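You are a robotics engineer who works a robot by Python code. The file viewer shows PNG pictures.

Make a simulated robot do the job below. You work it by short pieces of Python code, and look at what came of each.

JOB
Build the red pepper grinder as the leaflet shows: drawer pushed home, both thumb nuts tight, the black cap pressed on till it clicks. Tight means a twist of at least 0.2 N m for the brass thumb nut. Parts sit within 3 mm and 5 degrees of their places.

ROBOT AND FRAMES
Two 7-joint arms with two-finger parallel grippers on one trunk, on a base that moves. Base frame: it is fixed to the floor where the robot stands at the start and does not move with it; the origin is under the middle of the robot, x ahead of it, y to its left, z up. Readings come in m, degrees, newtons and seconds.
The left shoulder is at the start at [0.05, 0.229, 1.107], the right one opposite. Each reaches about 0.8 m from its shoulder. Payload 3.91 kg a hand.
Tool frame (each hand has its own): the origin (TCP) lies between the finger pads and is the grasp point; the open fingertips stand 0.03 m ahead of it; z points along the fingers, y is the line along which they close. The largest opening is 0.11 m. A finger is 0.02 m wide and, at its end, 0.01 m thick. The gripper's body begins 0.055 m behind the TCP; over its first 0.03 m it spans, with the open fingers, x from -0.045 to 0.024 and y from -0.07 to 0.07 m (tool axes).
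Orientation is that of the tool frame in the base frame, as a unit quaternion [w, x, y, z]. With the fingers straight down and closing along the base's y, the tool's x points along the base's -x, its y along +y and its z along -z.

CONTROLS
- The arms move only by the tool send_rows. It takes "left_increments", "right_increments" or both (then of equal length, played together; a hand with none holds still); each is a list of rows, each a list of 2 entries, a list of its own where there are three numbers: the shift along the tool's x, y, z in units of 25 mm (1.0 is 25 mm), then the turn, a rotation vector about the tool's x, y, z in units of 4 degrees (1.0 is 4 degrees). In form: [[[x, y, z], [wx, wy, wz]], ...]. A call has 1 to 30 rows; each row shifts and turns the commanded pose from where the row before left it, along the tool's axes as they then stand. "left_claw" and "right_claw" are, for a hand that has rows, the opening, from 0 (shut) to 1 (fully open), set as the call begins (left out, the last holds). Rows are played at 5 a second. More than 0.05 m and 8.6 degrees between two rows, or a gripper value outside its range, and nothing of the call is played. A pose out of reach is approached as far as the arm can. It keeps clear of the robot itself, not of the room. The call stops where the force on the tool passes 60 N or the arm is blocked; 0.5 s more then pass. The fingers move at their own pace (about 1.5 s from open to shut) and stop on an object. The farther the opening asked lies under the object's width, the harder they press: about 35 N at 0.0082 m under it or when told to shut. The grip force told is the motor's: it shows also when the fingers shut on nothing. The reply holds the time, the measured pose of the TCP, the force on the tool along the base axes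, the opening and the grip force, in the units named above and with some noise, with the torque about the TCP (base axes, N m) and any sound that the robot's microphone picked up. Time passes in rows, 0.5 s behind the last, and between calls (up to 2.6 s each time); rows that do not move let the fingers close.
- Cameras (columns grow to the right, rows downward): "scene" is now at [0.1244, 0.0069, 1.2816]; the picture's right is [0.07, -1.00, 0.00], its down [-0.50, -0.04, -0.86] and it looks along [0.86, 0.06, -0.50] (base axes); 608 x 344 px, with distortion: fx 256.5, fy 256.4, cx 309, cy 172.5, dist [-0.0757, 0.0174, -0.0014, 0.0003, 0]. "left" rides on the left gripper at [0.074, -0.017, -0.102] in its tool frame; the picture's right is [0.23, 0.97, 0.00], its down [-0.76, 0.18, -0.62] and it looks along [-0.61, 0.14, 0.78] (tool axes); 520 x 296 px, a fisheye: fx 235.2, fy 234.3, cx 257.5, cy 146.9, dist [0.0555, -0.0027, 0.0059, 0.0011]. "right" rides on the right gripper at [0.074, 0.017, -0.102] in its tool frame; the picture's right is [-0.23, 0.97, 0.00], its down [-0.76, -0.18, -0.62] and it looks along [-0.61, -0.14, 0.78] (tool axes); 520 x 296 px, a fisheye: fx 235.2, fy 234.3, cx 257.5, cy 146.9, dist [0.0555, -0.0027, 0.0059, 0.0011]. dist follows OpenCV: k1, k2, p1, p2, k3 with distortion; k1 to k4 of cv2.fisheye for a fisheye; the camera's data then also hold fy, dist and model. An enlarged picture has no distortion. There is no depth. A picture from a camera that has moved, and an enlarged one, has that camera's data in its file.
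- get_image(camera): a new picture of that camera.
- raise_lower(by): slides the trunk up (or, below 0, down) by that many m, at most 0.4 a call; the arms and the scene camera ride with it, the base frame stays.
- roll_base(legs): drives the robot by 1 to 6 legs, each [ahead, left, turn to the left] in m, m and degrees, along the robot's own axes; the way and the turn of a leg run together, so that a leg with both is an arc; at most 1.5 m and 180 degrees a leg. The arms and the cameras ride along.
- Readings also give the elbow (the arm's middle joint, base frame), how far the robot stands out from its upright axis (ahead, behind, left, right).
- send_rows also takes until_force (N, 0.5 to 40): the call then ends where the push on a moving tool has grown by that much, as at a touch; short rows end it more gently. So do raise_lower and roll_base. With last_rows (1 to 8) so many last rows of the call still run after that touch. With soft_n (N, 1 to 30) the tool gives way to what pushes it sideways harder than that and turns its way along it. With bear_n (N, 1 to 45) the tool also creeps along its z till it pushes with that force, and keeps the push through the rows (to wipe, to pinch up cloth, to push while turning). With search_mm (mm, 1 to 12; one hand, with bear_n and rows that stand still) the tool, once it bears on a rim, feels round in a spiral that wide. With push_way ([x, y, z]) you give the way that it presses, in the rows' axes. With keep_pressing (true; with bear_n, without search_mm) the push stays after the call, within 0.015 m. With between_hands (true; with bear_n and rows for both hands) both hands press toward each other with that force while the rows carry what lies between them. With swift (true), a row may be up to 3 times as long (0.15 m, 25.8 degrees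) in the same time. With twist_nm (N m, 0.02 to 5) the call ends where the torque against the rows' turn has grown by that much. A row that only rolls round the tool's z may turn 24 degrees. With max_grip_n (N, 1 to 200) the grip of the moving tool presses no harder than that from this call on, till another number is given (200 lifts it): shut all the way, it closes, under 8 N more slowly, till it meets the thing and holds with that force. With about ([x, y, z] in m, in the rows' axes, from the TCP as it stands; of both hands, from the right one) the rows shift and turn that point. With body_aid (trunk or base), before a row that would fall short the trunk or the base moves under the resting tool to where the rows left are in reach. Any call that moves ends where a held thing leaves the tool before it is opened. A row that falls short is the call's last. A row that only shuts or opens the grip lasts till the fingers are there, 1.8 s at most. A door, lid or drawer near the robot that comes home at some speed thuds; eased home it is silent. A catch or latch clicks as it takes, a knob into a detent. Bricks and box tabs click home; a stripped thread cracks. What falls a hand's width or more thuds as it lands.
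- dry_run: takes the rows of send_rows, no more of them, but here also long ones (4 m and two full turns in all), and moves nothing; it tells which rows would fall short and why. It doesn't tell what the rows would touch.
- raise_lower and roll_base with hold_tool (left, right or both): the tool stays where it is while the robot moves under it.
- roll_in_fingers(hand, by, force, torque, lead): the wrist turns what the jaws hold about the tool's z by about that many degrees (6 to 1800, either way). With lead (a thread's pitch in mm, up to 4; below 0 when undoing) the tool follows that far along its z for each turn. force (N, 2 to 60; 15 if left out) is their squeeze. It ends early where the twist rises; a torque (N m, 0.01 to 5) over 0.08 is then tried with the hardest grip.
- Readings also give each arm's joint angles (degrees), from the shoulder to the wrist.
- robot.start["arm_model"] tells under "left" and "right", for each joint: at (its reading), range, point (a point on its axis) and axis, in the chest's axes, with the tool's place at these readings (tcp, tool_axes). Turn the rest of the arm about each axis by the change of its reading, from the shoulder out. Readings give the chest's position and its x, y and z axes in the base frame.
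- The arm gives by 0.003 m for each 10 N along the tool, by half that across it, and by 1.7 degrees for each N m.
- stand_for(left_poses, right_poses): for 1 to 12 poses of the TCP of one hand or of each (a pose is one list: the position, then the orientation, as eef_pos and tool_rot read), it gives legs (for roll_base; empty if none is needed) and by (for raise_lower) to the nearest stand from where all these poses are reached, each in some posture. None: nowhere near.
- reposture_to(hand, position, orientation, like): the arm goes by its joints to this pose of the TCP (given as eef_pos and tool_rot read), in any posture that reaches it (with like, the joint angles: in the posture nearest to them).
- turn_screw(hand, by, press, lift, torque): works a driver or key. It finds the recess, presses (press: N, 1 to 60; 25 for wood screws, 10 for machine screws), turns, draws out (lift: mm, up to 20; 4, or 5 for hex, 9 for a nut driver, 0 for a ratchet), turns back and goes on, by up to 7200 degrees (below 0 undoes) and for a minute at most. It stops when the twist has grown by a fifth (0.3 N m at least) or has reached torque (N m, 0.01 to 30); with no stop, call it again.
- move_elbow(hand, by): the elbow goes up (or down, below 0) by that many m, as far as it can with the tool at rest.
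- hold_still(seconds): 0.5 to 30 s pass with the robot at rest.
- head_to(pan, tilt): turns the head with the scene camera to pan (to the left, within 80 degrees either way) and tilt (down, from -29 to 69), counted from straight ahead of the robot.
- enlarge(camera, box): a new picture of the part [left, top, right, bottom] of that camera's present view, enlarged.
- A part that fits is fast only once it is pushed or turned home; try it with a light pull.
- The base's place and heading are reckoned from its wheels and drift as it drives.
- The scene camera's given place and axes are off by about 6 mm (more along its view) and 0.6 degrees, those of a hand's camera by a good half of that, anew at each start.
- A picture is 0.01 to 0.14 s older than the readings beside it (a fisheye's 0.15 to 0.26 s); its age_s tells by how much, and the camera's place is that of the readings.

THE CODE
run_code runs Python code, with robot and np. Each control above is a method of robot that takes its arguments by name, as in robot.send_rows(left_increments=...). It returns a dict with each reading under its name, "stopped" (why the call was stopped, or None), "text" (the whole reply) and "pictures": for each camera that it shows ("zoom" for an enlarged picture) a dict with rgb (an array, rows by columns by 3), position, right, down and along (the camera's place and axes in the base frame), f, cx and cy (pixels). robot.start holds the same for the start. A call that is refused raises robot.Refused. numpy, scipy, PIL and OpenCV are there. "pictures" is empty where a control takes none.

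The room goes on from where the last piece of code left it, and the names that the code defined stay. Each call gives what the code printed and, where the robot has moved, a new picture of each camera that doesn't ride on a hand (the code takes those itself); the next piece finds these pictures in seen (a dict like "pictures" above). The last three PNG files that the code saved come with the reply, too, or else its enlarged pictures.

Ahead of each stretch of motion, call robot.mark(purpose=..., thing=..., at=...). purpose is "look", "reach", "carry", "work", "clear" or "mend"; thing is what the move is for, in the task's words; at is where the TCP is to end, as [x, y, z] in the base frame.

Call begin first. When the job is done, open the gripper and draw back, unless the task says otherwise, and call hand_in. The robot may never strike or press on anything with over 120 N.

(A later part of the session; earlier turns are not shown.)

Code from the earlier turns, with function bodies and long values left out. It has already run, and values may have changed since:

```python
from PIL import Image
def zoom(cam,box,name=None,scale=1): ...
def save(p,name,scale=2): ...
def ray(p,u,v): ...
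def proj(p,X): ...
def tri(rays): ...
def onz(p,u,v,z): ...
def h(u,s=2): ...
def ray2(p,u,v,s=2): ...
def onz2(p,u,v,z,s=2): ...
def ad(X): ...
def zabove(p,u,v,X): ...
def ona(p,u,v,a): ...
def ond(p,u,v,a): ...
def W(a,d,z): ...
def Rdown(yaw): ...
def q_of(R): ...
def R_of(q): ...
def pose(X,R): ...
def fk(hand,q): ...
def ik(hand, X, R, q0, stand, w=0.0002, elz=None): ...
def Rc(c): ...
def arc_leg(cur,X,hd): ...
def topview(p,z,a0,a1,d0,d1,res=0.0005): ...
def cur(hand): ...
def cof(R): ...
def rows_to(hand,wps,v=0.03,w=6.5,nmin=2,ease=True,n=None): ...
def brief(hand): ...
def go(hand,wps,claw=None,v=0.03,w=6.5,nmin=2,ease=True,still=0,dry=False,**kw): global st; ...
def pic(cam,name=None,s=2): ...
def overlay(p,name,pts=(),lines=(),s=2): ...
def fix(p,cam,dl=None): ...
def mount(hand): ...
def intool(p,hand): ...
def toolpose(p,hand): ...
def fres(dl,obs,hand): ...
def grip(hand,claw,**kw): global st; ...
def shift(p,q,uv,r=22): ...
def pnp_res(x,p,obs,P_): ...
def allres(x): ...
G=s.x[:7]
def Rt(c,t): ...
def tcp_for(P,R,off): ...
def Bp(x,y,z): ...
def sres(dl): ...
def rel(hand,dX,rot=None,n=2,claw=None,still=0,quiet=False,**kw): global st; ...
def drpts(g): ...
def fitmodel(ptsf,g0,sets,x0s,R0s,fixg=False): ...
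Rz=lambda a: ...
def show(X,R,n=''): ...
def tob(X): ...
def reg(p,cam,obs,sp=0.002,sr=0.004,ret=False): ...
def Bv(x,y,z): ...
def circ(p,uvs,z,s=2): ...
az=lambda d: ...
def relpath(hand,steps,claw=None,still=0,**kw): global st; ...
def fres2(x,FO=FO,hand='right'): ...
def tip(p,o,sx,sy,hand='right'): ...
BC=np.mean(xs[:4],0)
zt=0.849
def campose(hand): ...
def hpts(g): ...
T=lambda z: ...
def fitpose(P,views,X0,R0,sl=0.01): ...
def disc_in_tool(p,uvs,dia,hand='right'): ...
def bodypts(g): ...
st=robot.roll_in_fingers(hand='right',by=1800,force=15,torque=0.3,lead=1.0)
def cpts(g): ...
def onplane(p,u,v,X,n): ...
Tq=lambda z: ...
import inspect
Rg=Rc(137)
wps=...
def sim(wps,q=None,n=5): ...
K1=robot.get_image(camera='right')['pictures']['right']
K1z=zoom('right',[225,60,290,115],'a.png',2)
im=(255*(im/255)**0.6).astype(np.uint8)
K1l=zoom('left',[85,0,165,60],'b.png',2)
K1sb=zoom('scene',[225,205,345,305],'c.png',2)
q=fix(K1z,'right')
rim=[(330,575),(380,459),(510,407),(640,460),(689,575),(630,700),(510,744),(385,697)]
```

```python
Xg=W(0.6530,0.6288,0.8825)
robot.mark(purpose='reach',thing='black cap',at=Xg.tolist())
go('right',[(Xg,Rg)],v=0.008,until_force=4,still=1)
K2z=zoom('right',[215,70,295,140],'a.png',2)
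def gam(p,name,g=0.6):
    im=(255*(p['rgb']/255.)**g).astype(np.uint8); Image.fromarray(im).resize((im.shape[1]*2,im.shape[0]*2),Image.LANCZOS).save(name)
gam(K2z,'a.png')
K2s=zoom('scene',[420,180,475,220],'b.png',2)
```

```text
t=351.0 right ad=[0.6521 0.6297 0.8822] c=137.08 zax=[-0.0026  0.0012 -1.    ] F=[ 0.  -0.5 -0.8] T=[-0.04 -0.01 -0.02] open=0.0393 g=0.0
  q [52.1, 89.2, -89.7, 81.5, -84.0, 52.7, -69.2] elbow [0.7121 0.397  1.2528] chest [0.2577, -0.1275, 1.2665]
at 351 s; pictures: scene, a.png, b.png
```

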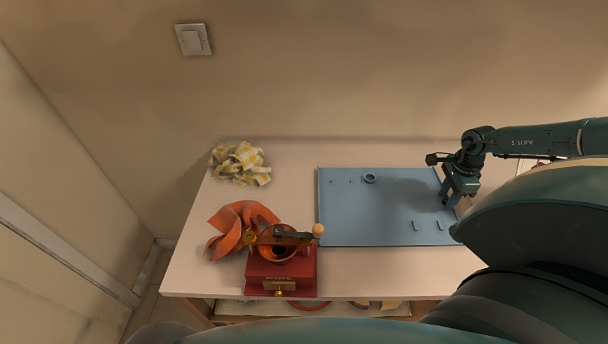

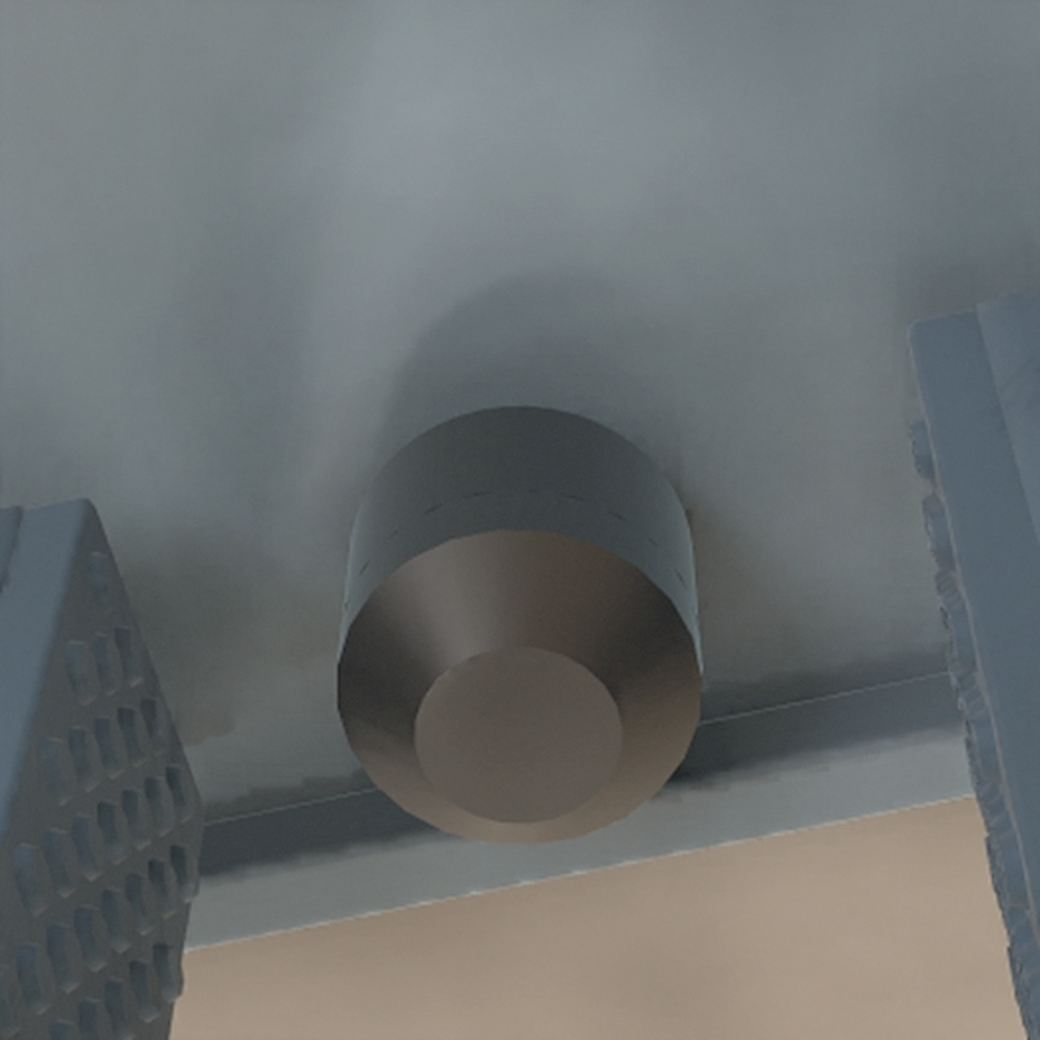

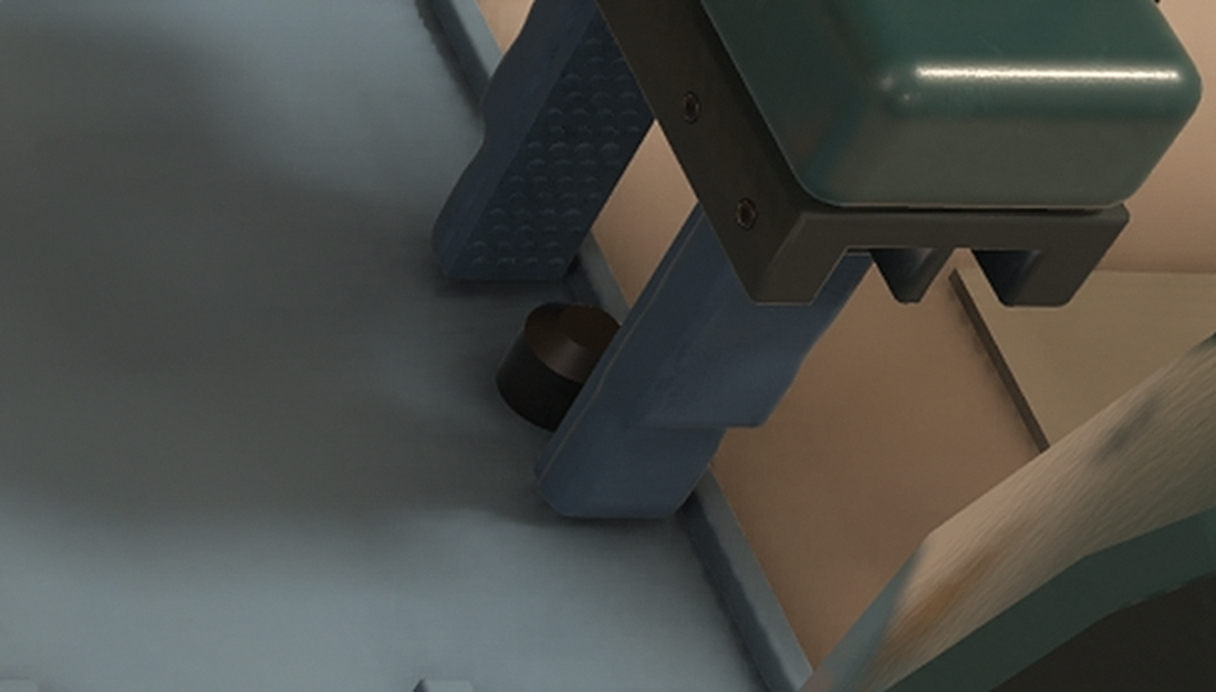

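```python
rim2=[(337,688),(385,582),(520,529),(655,582),(701,688),(650,795),(520,843),(390,798)]
print(disc_in_tool(K2z,rim2,0.0179))
grip('right',0.0,max_grip_n=200)
K3z=zoom('right',[215,70,295,140]); gam(K3z,'a.png')
print('pin', tob(tri([ray2(reg(K1sb,'scene',{'FL':(335,483),'FR':(799,490),'SL':(371,211),'FRb':(797,562)}),559,156), ray2(reg(K1l,'left',{'FR':(586,123),'BL':(939,870),'SL':(871,758)}),567,594)])[0]))
```

```text
[-0.0017 -0.0012  0.0227]
t=351.8 right ad=[0.6527 0.6297 0.8822] c=137.08 zax=[-0.0026  0.0012 -1.    ] F=[-1.  -0.5  0.3] T=[-0.01  0.02 -0.03] open=0.0168 g=34.8
  q [52.1, 89.2, -89.7, 81.5, -83.9, 52.7, -69.2] elbow [0.7121 0.397  1.2528] chest [0.2576, -0.1275, 1.2665]
reg scene [-0.0005 -0.0001 -0.0006 -0.0001  0.0021  0.0014] 1.3
reg left [ 0.0024 -0.0001 -0.0021 -0.0022 -0.002  -0.0011] 1.6
pin [0.0018 0.0006 0.1014]
at 352 s; pictures: scene, a.png
```

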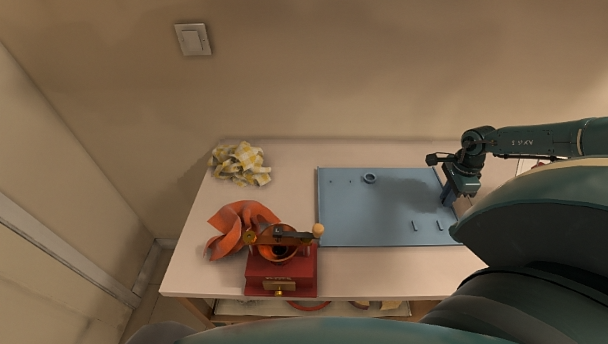

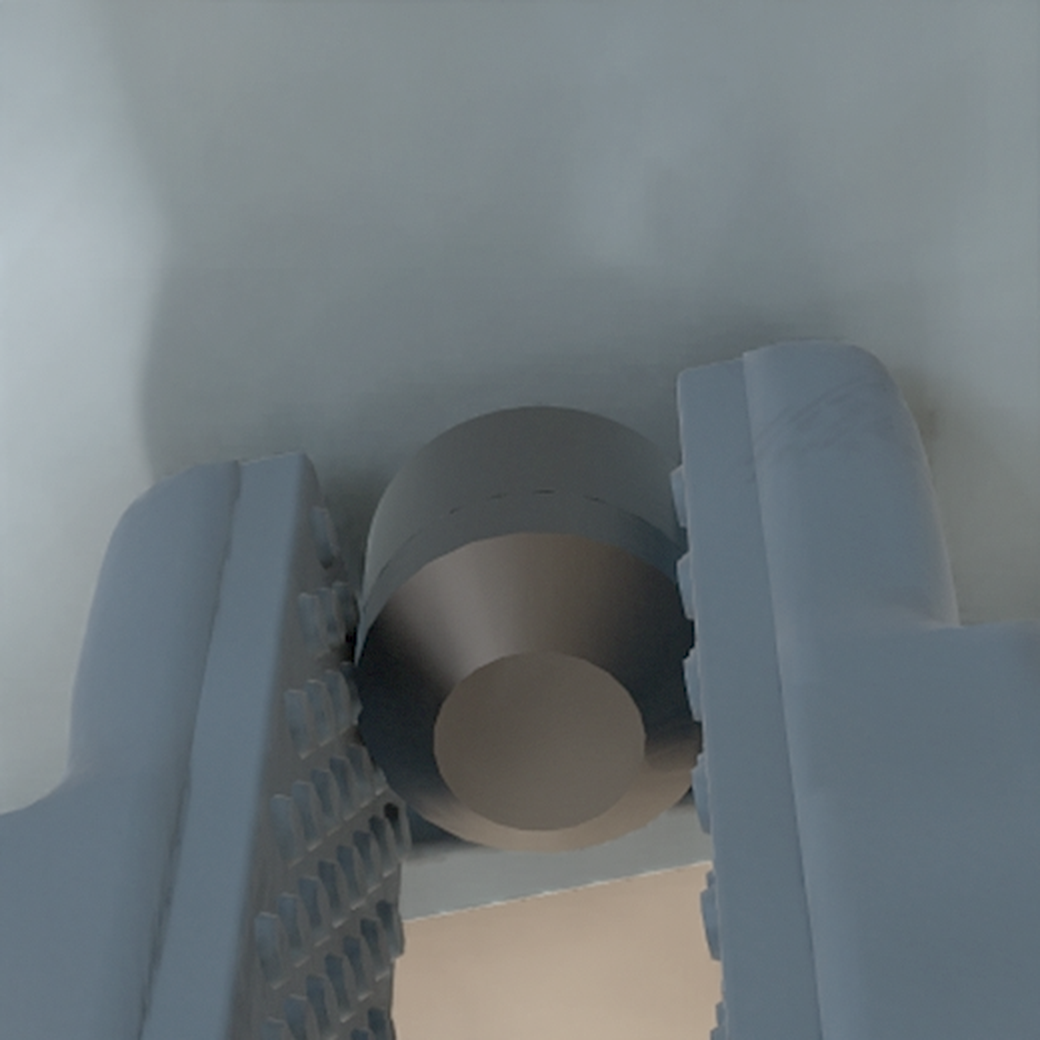

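```python
PIN=Bp(0.0018,0.0006,0.1015)
offc=np.array([-0.0015,0,0.034])
Xa=tcp_for(PIN+[0,0,0.022],Rg,offc)
X,R=cur('right')
wps=[(X+[0,0,0.035],Rg),(W(0.58,0.615,1.0),Rg),(W(0.38,0.555,1.08),Rg),(W(0.25,0.485,1.085),Rg),(Xa,Rg)]
go('right',wps,v=0.028,dry=True)
robot.mark(purpose='carry',thing='black cap',at=tcp_for(PIN,Rg,offc).tolist())
go('right',wps,v=0.028,still=2)
K4z=zoom('right',[215,60,295,140]); gam(K4z,'a.png',0.75)
K4l=zoom('left',[95,0,165,60],'b.png',2)
K4s=zoom('scene',[245,195,325,255],'c.png',2)
```

```text
23 every row is in reach
t=356.9 right ad=[0.2023 0.4521 1.066 ] c=136.72 zax=[-0.0005 -0.0044 -1.    ] F=[-0.1  0.2  0.2] T=[-0.02 -0.02 -0.02] open=0.0168 g=35.1
  q [75.8, 38.6, -76.7, 120.8, -97.1, 99.2, 21.3] elbow [0.4851 0.5335 1.209 ] chest [0.2568, -0.1264, 1.2682]
at 357 s; pictures: scene, a.png, b.png, c.png
```

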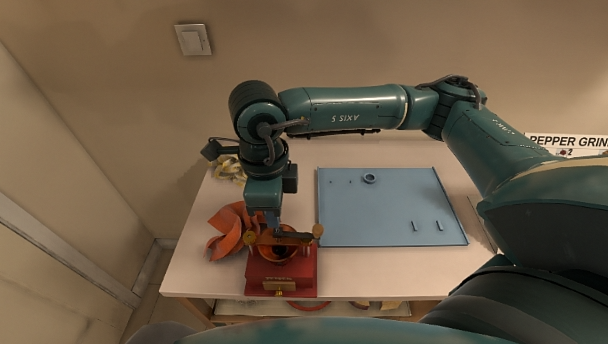

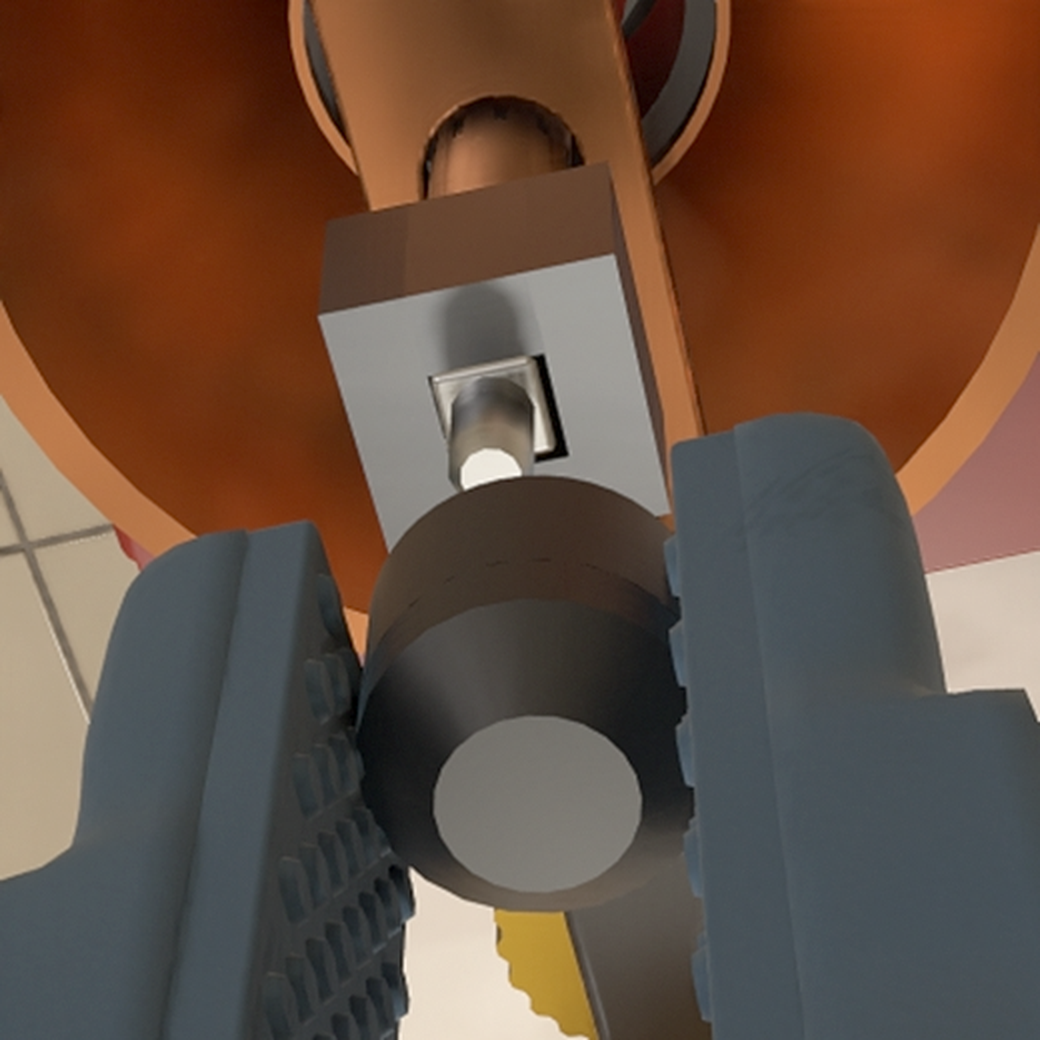

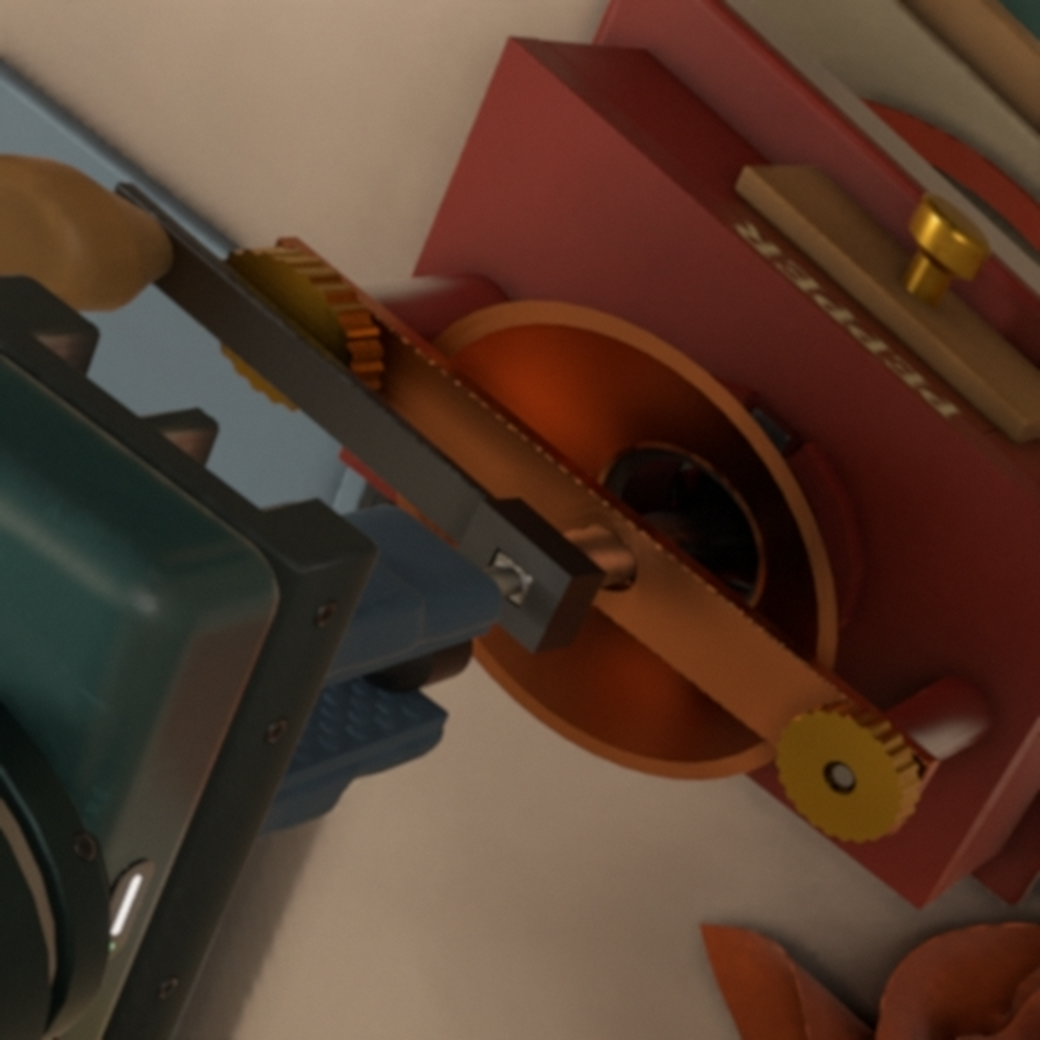

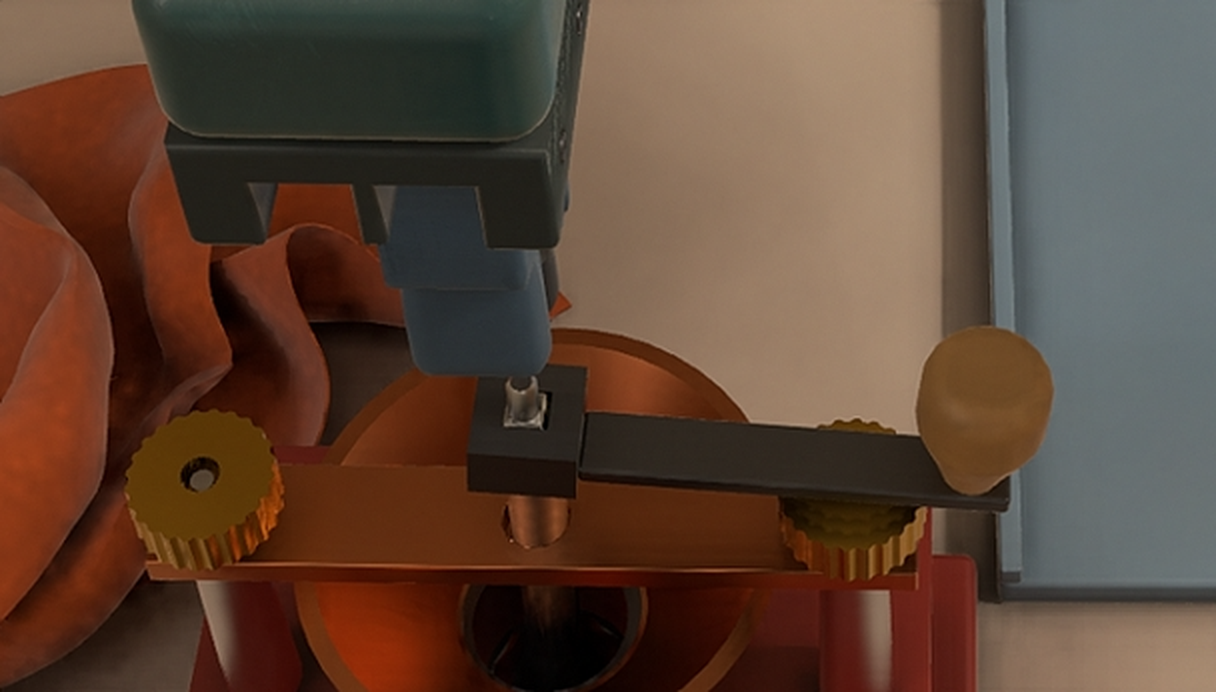

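```python
X,R=cur('right')
q=fix(K4z,'right')
bot=[(374,588),(389,552),(420,516),(465,489),(540,475),(600,483),(650,506)]
for tz in (0.0332,0.035,0.037):
    c,d=circ(q,bot,X[2]-tz); print('cap bottom',tz,tob(c),round(d,5))
top=[(434,802),(465,740),(538,716),(610,740),(642,802),(612,865),(538,892),(465,865)]
for tz in (0.0157,0.0175,0.0195):
    c,d=circ(q,top,X[2]-tz); print('cap top',tz,tob(c),round(d,5))
for dz in (0.001,0,-0.002,-0.004):
    print('pin',dz,tob(onz2(q,491,476,PIN[2]+dz)),'hub w',np.linalg.norm(onz2(q,319,316,BC[2]+0.0935+dz)-onz2(q,613,254,BC[2]+0.0935+dz)).round(5))
qs=fix(K4s,'scene')
print('scene pin',tob(onz2(qs,521,384,PIN[2])),'cap right edge',[tob(onz2(qs,559,v,X[2]-0.034)) for v in (285,295,305)])
print('finger tip',tob(onz2(qs,412,355,X[2]-0.028)),tob(onz2(qs,551,355,X[2]-0.028)),tob(X))
```

```text
cap bottom 0.0332 [-0.001   0.0036  0.1253] 0.01844
cap bottom 0.035 [-0.      0.0034  0.1235] 0.01869
cap bottom 0.037 [0.0011 0.0031 0.1215] 0.01896
cap top 0.0157 [-0.0015  0.0037  0.1428] 0.00989
cap top 0.0175 [-0.0004  0.0034  0.141 ] 0.01004
cap top 0.0195 [0.0008 0.0031 0.139 ] 0.0102
pin 0.001 [0.0002 0.0001 0.1025] hub w 0.01799
pin 0 [ 0.0007 -0.0001  0.1015] hub w 0.0181
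pin -0.002 [ 0.0016 -0.0003  0.0995] hub w 0.01832
pin -0.004 [ 0.0025 -0.0006  0.0975] hub w 0.01853
scene pin [0.0017 0.0002 0.1015] cap right edge [array([0.0096, 0.004 , 0.1245]), array([0.0098, 0.0021, 0.1245]), array([0.01  , 0.0002, 0.1245])]
finger tip [-0.0109 -0.0135  0.1305] [ 0.0106 -0.0131  0.1305] [-0.0003  0.0028  0.1585]
at 357 s; pictures: none, as the robot has not moved
```

```python
rel('right',Bv(0.0011,-0.0035,-0.020),n=4,still=2)
print(tob(cur('right')[0]))
K5z=zoom('right',[215,60,295,140]); gam(K5z,'a.png',0.75)
K5l=zoom('left',[105,15,150,55]); gam(K5l,'b.png',0.7)
K5s=zoom('scene',[255,212,300,242]); gam(K5s,'c.png',0.7)
```

```text
t=358.2 right ad=[0.2038 0.4498 1.0463] c=136.72 zax=[ 0.0001 -0.0063 -1.    ] F=[ 0.6  0.4 -0.2] T=[-0.   -0.03 -0.03] open=0.0168 g=35.0
  q [73.7, 38.8, -78.4, 121.1, -100.1, 97.4, 21.3] elbow [0.4937 0.5315 1.1992] chest [0.2568, -0.1263, 1.2682]
[0.0012 0.0005 0.1388]
at 358 s; pictures: scene, a.png, b.png, c.png
```

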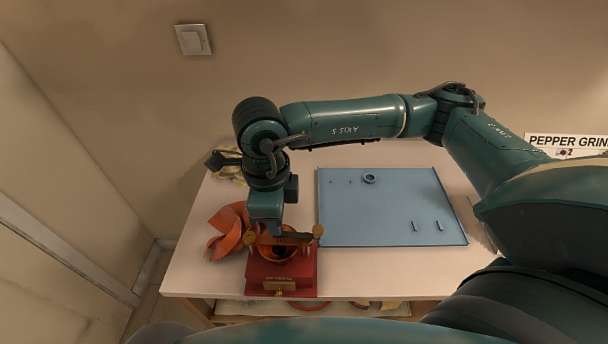

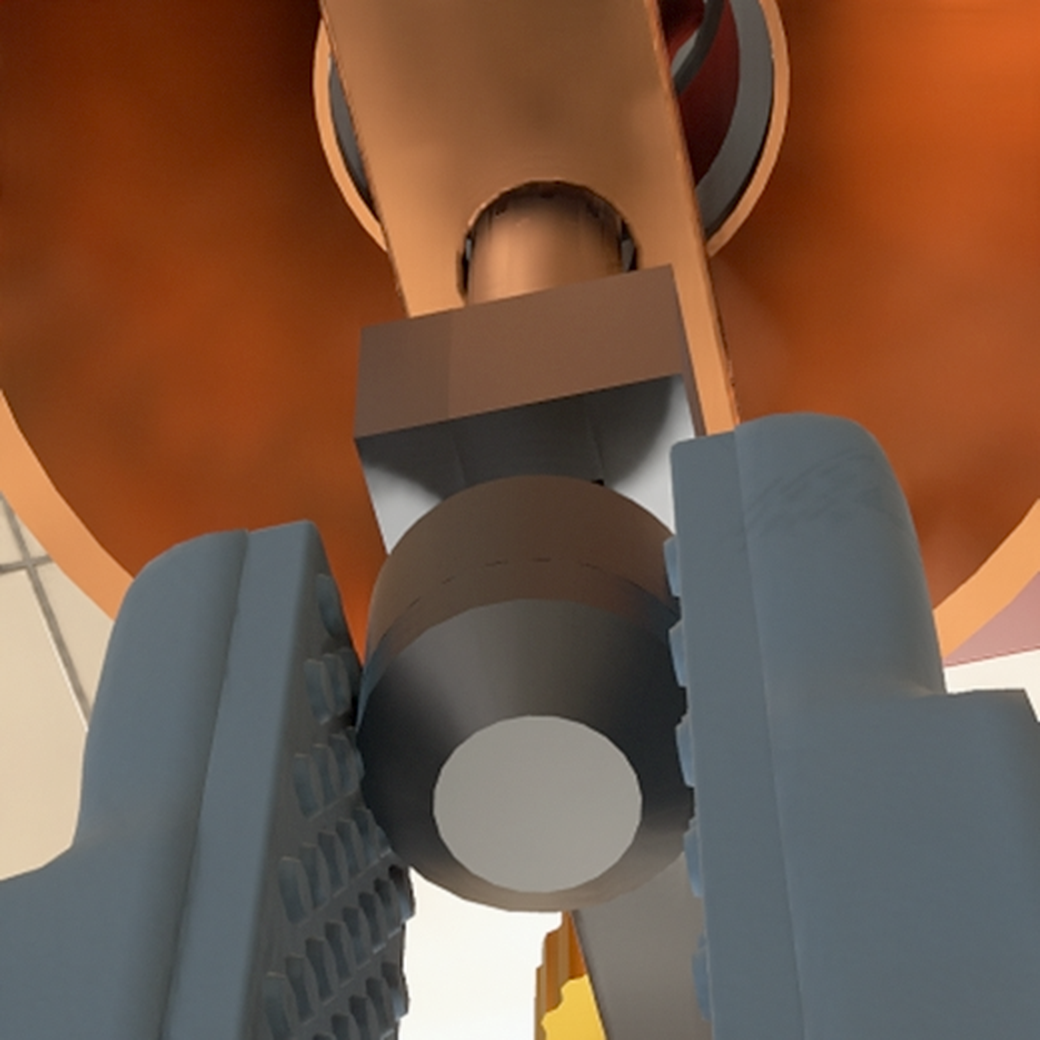

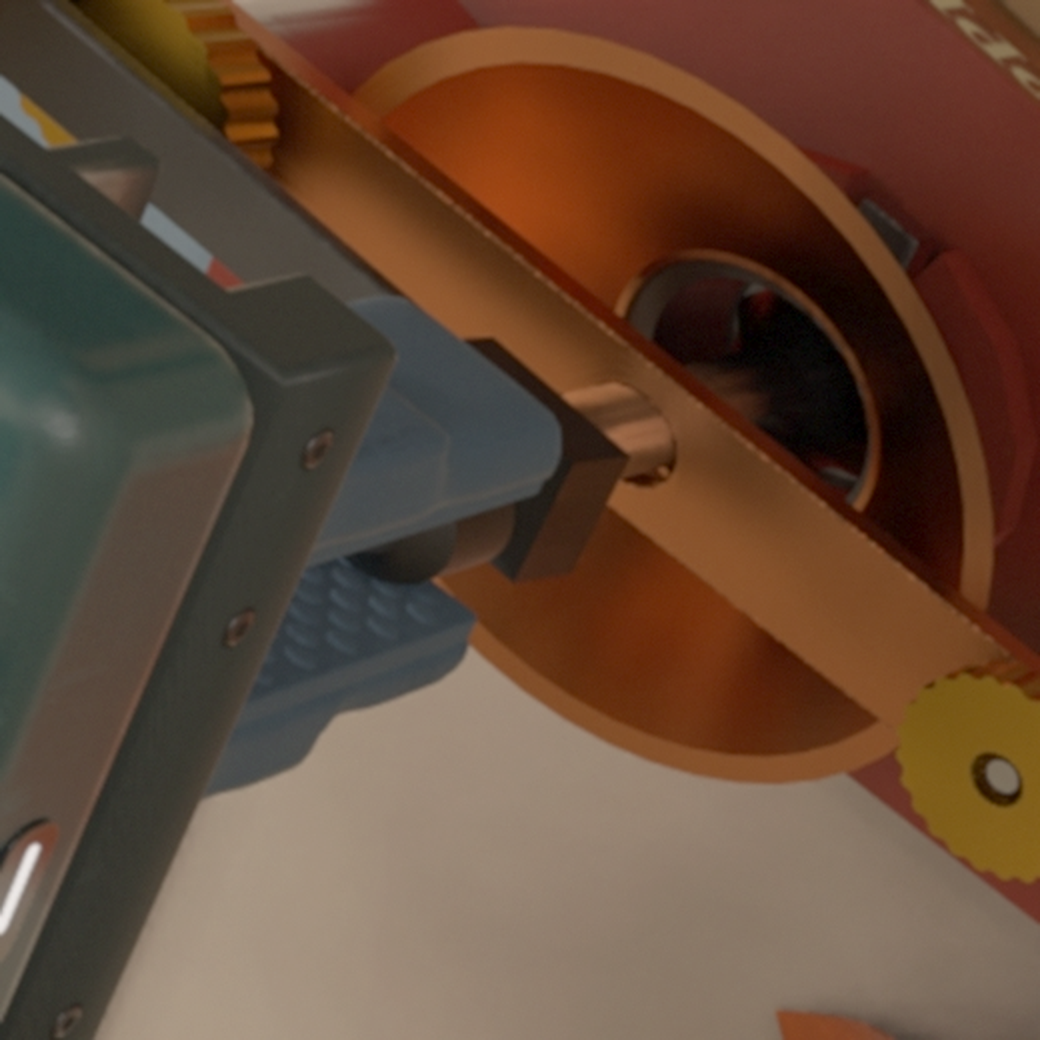

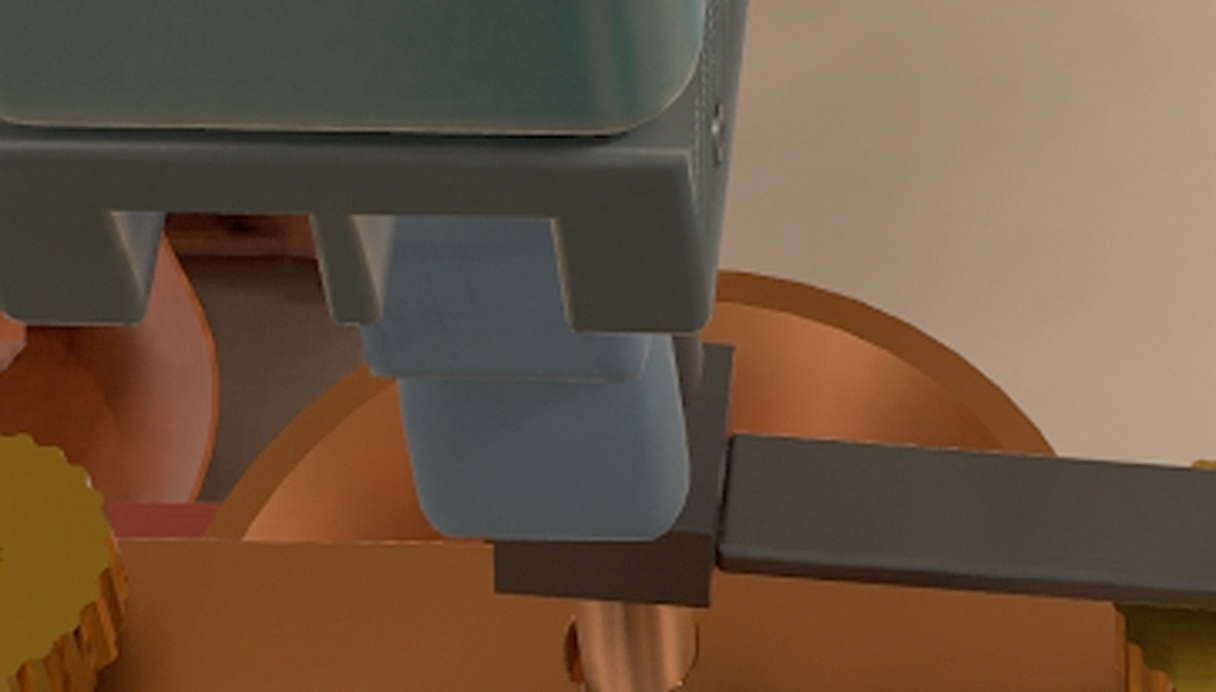

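```python
X,R=cur('right')
q4=fix(K4z,'right'); q5=fix(K5z,'right'); zh=BC[2]+0.0943
h4=(onz2(q4,319,316,zh)+onz2(q4,613,254,zh))/2; h5=(onz2(q5,355,438,zh)+onz2(q5,682,374,zh))/2
print(tob(h4),tob(h5),np.linalg.norm(onz2(q5,355,438,zh)-onz2(q5,682,374,zh)))
pin5=onz2(q4,491,476,PIN[2]+0.0005)+h5-h4
for tz in (0.0325,0.0332,0.035):
    c,d=circ(q5,bot,X[2]-tz); print(tz,'cap',tob(c),'pin',tob(pin5),'need',(tob(pin5)-tob(c)))
qs=fix(K5s,'scene'); print('edge',tob(onz2(qs,703,365,X[2]-0.034)))
```

```text
[-0.0083  0.0004  0.0943] [-0.0061 -0.0003  0.0943] 0.01808603260172892
0.0325 cap [ 0.0014 -0.0006  0.1063] pin [ 0.0026 -0.0007  0.102 ] need [ 0.0012 -0.0001 -0.0043]
0.0332 cap [ 0.0017 -0.0007  0.1056] pin [ 0.0026 -0.0007  0.102 ] need [ 0.0009 -0.     -0.0036]
0.035 cap [ 0.0027 -0.0009  0.1038] pin [ 0.0026 -0.0007  0.102 ] need [-0.0001  0.0002 -0.0018]
edge [ 0.0106 -0.0002  0.1048]
at 358 s; pictures: none, as the robot has not moved
```

```python
X,R=cur('right')
robot.mark(purpose='work',thing='black cap',at=(X+Bv(0.0003,0,-0.012)).tolist())
relpath('right',[(Bv(0.0003,0,-0.002),2),(Bv(0,0,-0.012),12)],until_force=5,still=1)
print(tob(cur('right')[0]))
K6z=zoom('right',[215,60,295,140]); gam(K6z,'a.png',0.75)
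K6l=zoom('left',[105,15,150,55]); gam(K6l,'b.png',0.7)
```

```text
t=361.1 right ad=[0.2039 0.449  1.0391] c=136.67 zax=[ 0.0001 -0.0063 -1.    ] F=[0.3 0.8 0.1] T=[-0.   -0.01  0.03] open=0.0168 g=35.1
  q [72.7, 38.9, -79.1, 120.9, -101.3, 96.6, 21.1] elbow [0.491  0.5295 1.1962] chest [0.2568, -0.1264, 1.2682]
   ["stopped in row 12 (right hand): the force on the tool changed by as much as was asked; the commanded pose now lies on the row's line, as far along as the tool got"]
[ 0.0014 -0.0002  0.1316]
at 361 s; pictures: scene, a.png, b.png
```

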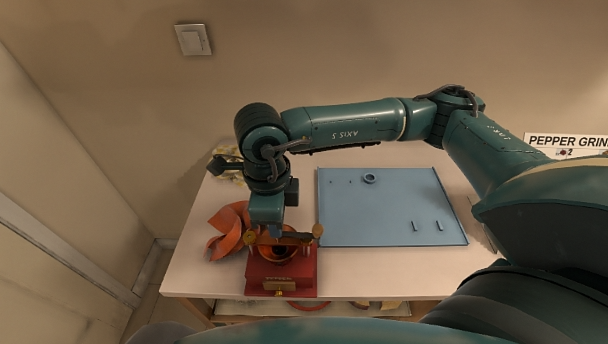

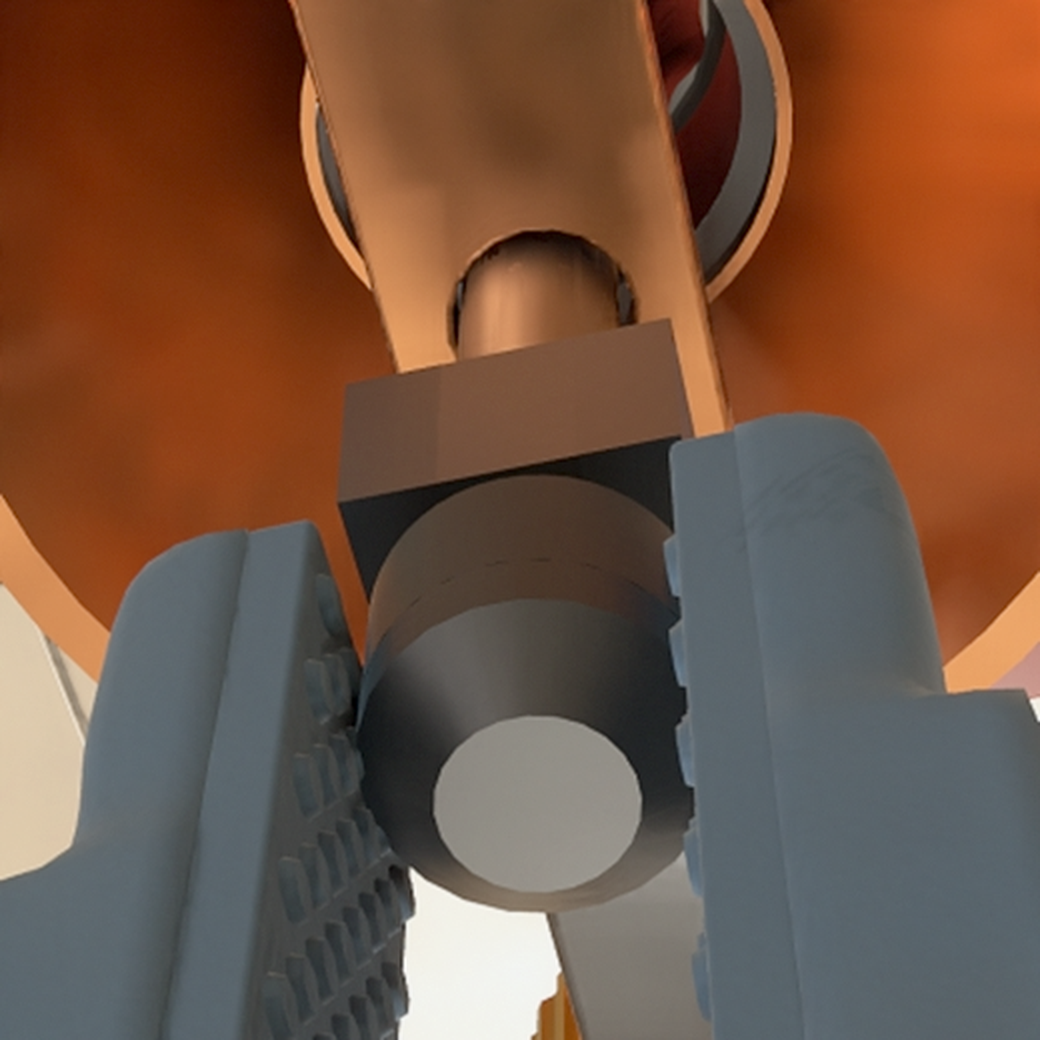

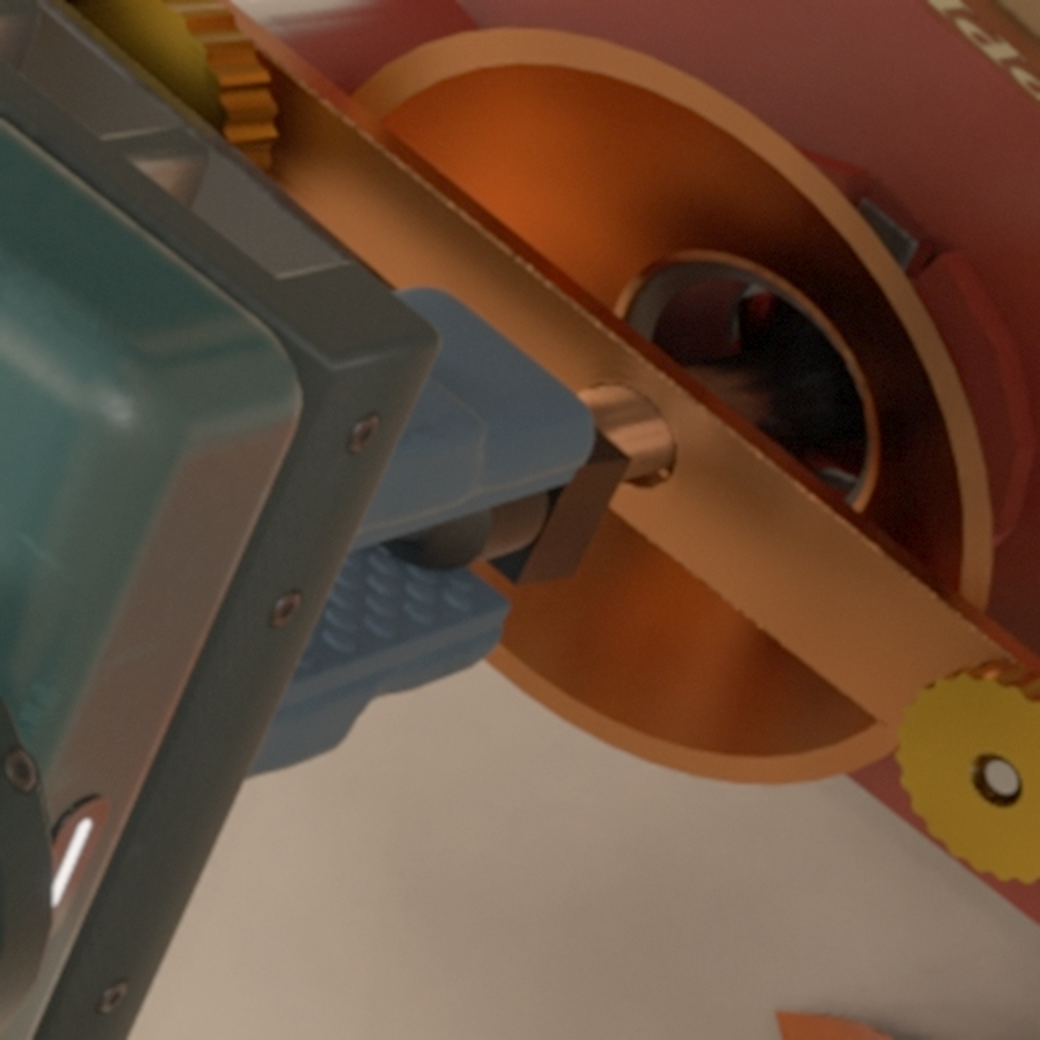

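```python
relpath('right',[(Bv(0,0,-0.011),11)],until_force=22,still=1)
print(tob(cur('right')[0])); print(st['text'][-500:])
K7z=zoom('right',[215,60,295,140]); gam(K7z,'a.png',0.75)
K7l=zoom('left',[105,15,150,55]); gam(K7l,'b.png',0.7)
K7s=zoom('scene',[260,208,325,250],'c.png',2)
```

```text
t=363.7 right ad=[0.2031 0.4485 1.0373] c=136.72 zax=[-0.0089  0.0011 -1.    ] F=[-0.9 -0.2 19.7] T=[ 0.01  0.01 -0.02] open=0.0168 g=35.3
  q [72.4, 39.2, -79.1, 121.1, -102.0, 96.0, 20.8] elbow [0.4933 0.5285 1.1963] chest [0.257, -0.1286, 1.2677]
   ['heard: snap']
[ 0.0006 -0.0008  0.1298]
ce: 35.3
right_joint angles: [72.4, 39.2, -79.1, 121.1, -102.0, 96.0, 20.8]
right_elbow: [0.7195, 0.0702, 1.1963]
right joints allow a turn about the tool's z of: [150.0, -190.0]
trunk travel left (down, up): [-0.488, 0.015]
robot x, y, heading: [0.2547, -0.1273, 77.4]
stands out: [0.441, 0.295, 0.481, 0.472]
chest position: [0.257, -0.1286, 1.2677]
chest axes: [[0.2145, 0.9767, 0.0011], [-0.9767, 0.2145, -0.0006], [-0.0008, -0.001, 1.0]]
head pan, tilt: [-30.1, 45.1]
heard: snap
stops so far: 1
at 364 s; pictures: scene, a.png, b.png, c.png
```

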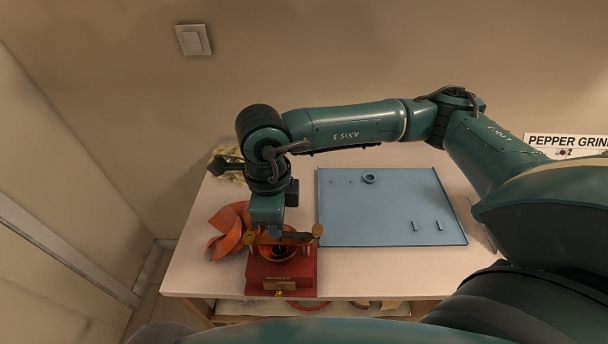

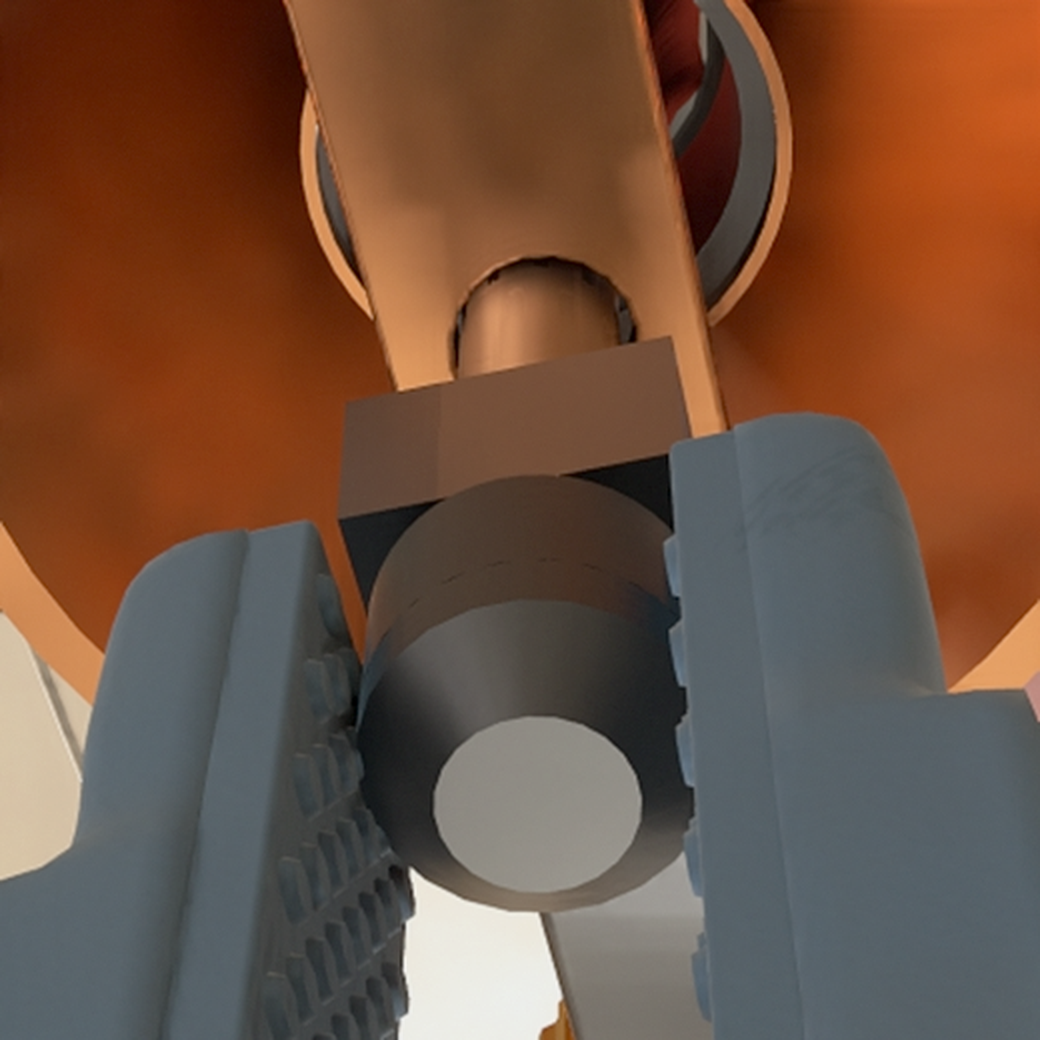

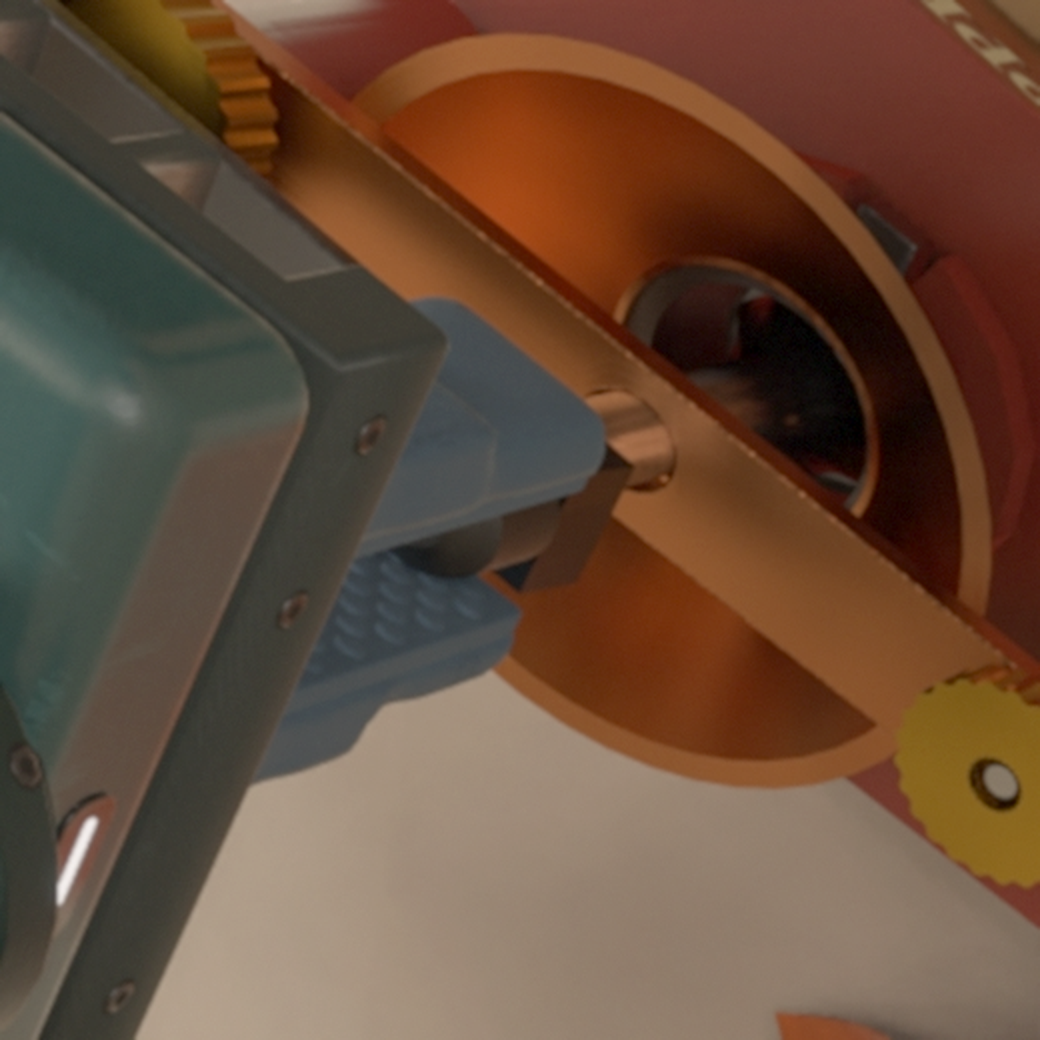

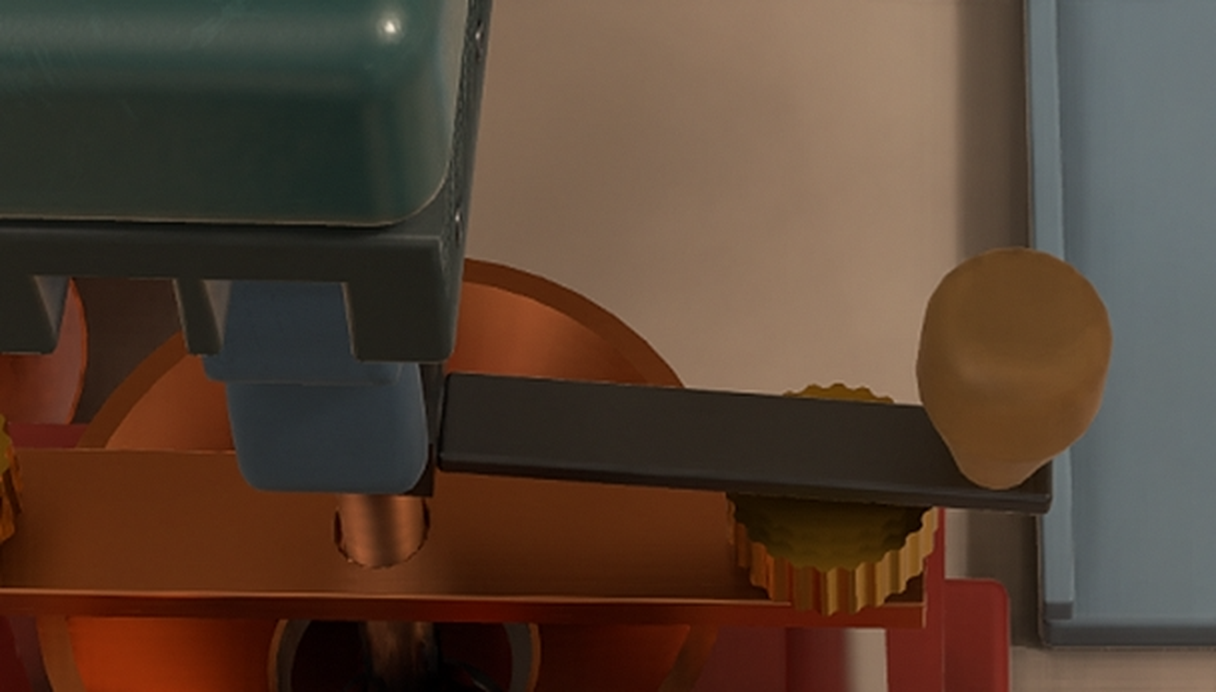

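```python
relpath('right',[(Bv(0,0,0.0085),3),(Bv(0,0,0.002),2)],still=3)
print(tob(cur('right')[0]))
K8z=zoom('right',[215,60,295,140]); gam(K8z,'a.png',0.75)
K8s=zoom('scene',[260,208,325,250],'c.png',2)
```

```text
t=365.4 right ad=[0.2051 0.4495 1.0374] c=136.67 zax=[-0.0031 -0.0032 -1.    ] F=[-1.9  0.6 -2.1] T=[-0.02  0.14 -0.07] open=0.0168 g=35.5
  q [72.5, 39.2, -79.0, 121.1, -101.5, 96.4, 20.9] elbow [0.4904 0.527  1.1962] chest [0.257, -0.1269, 1.2683]
[0.0025 0.0004 0.1299]
at 365 s; pictures: scene, a.png, c.png
```

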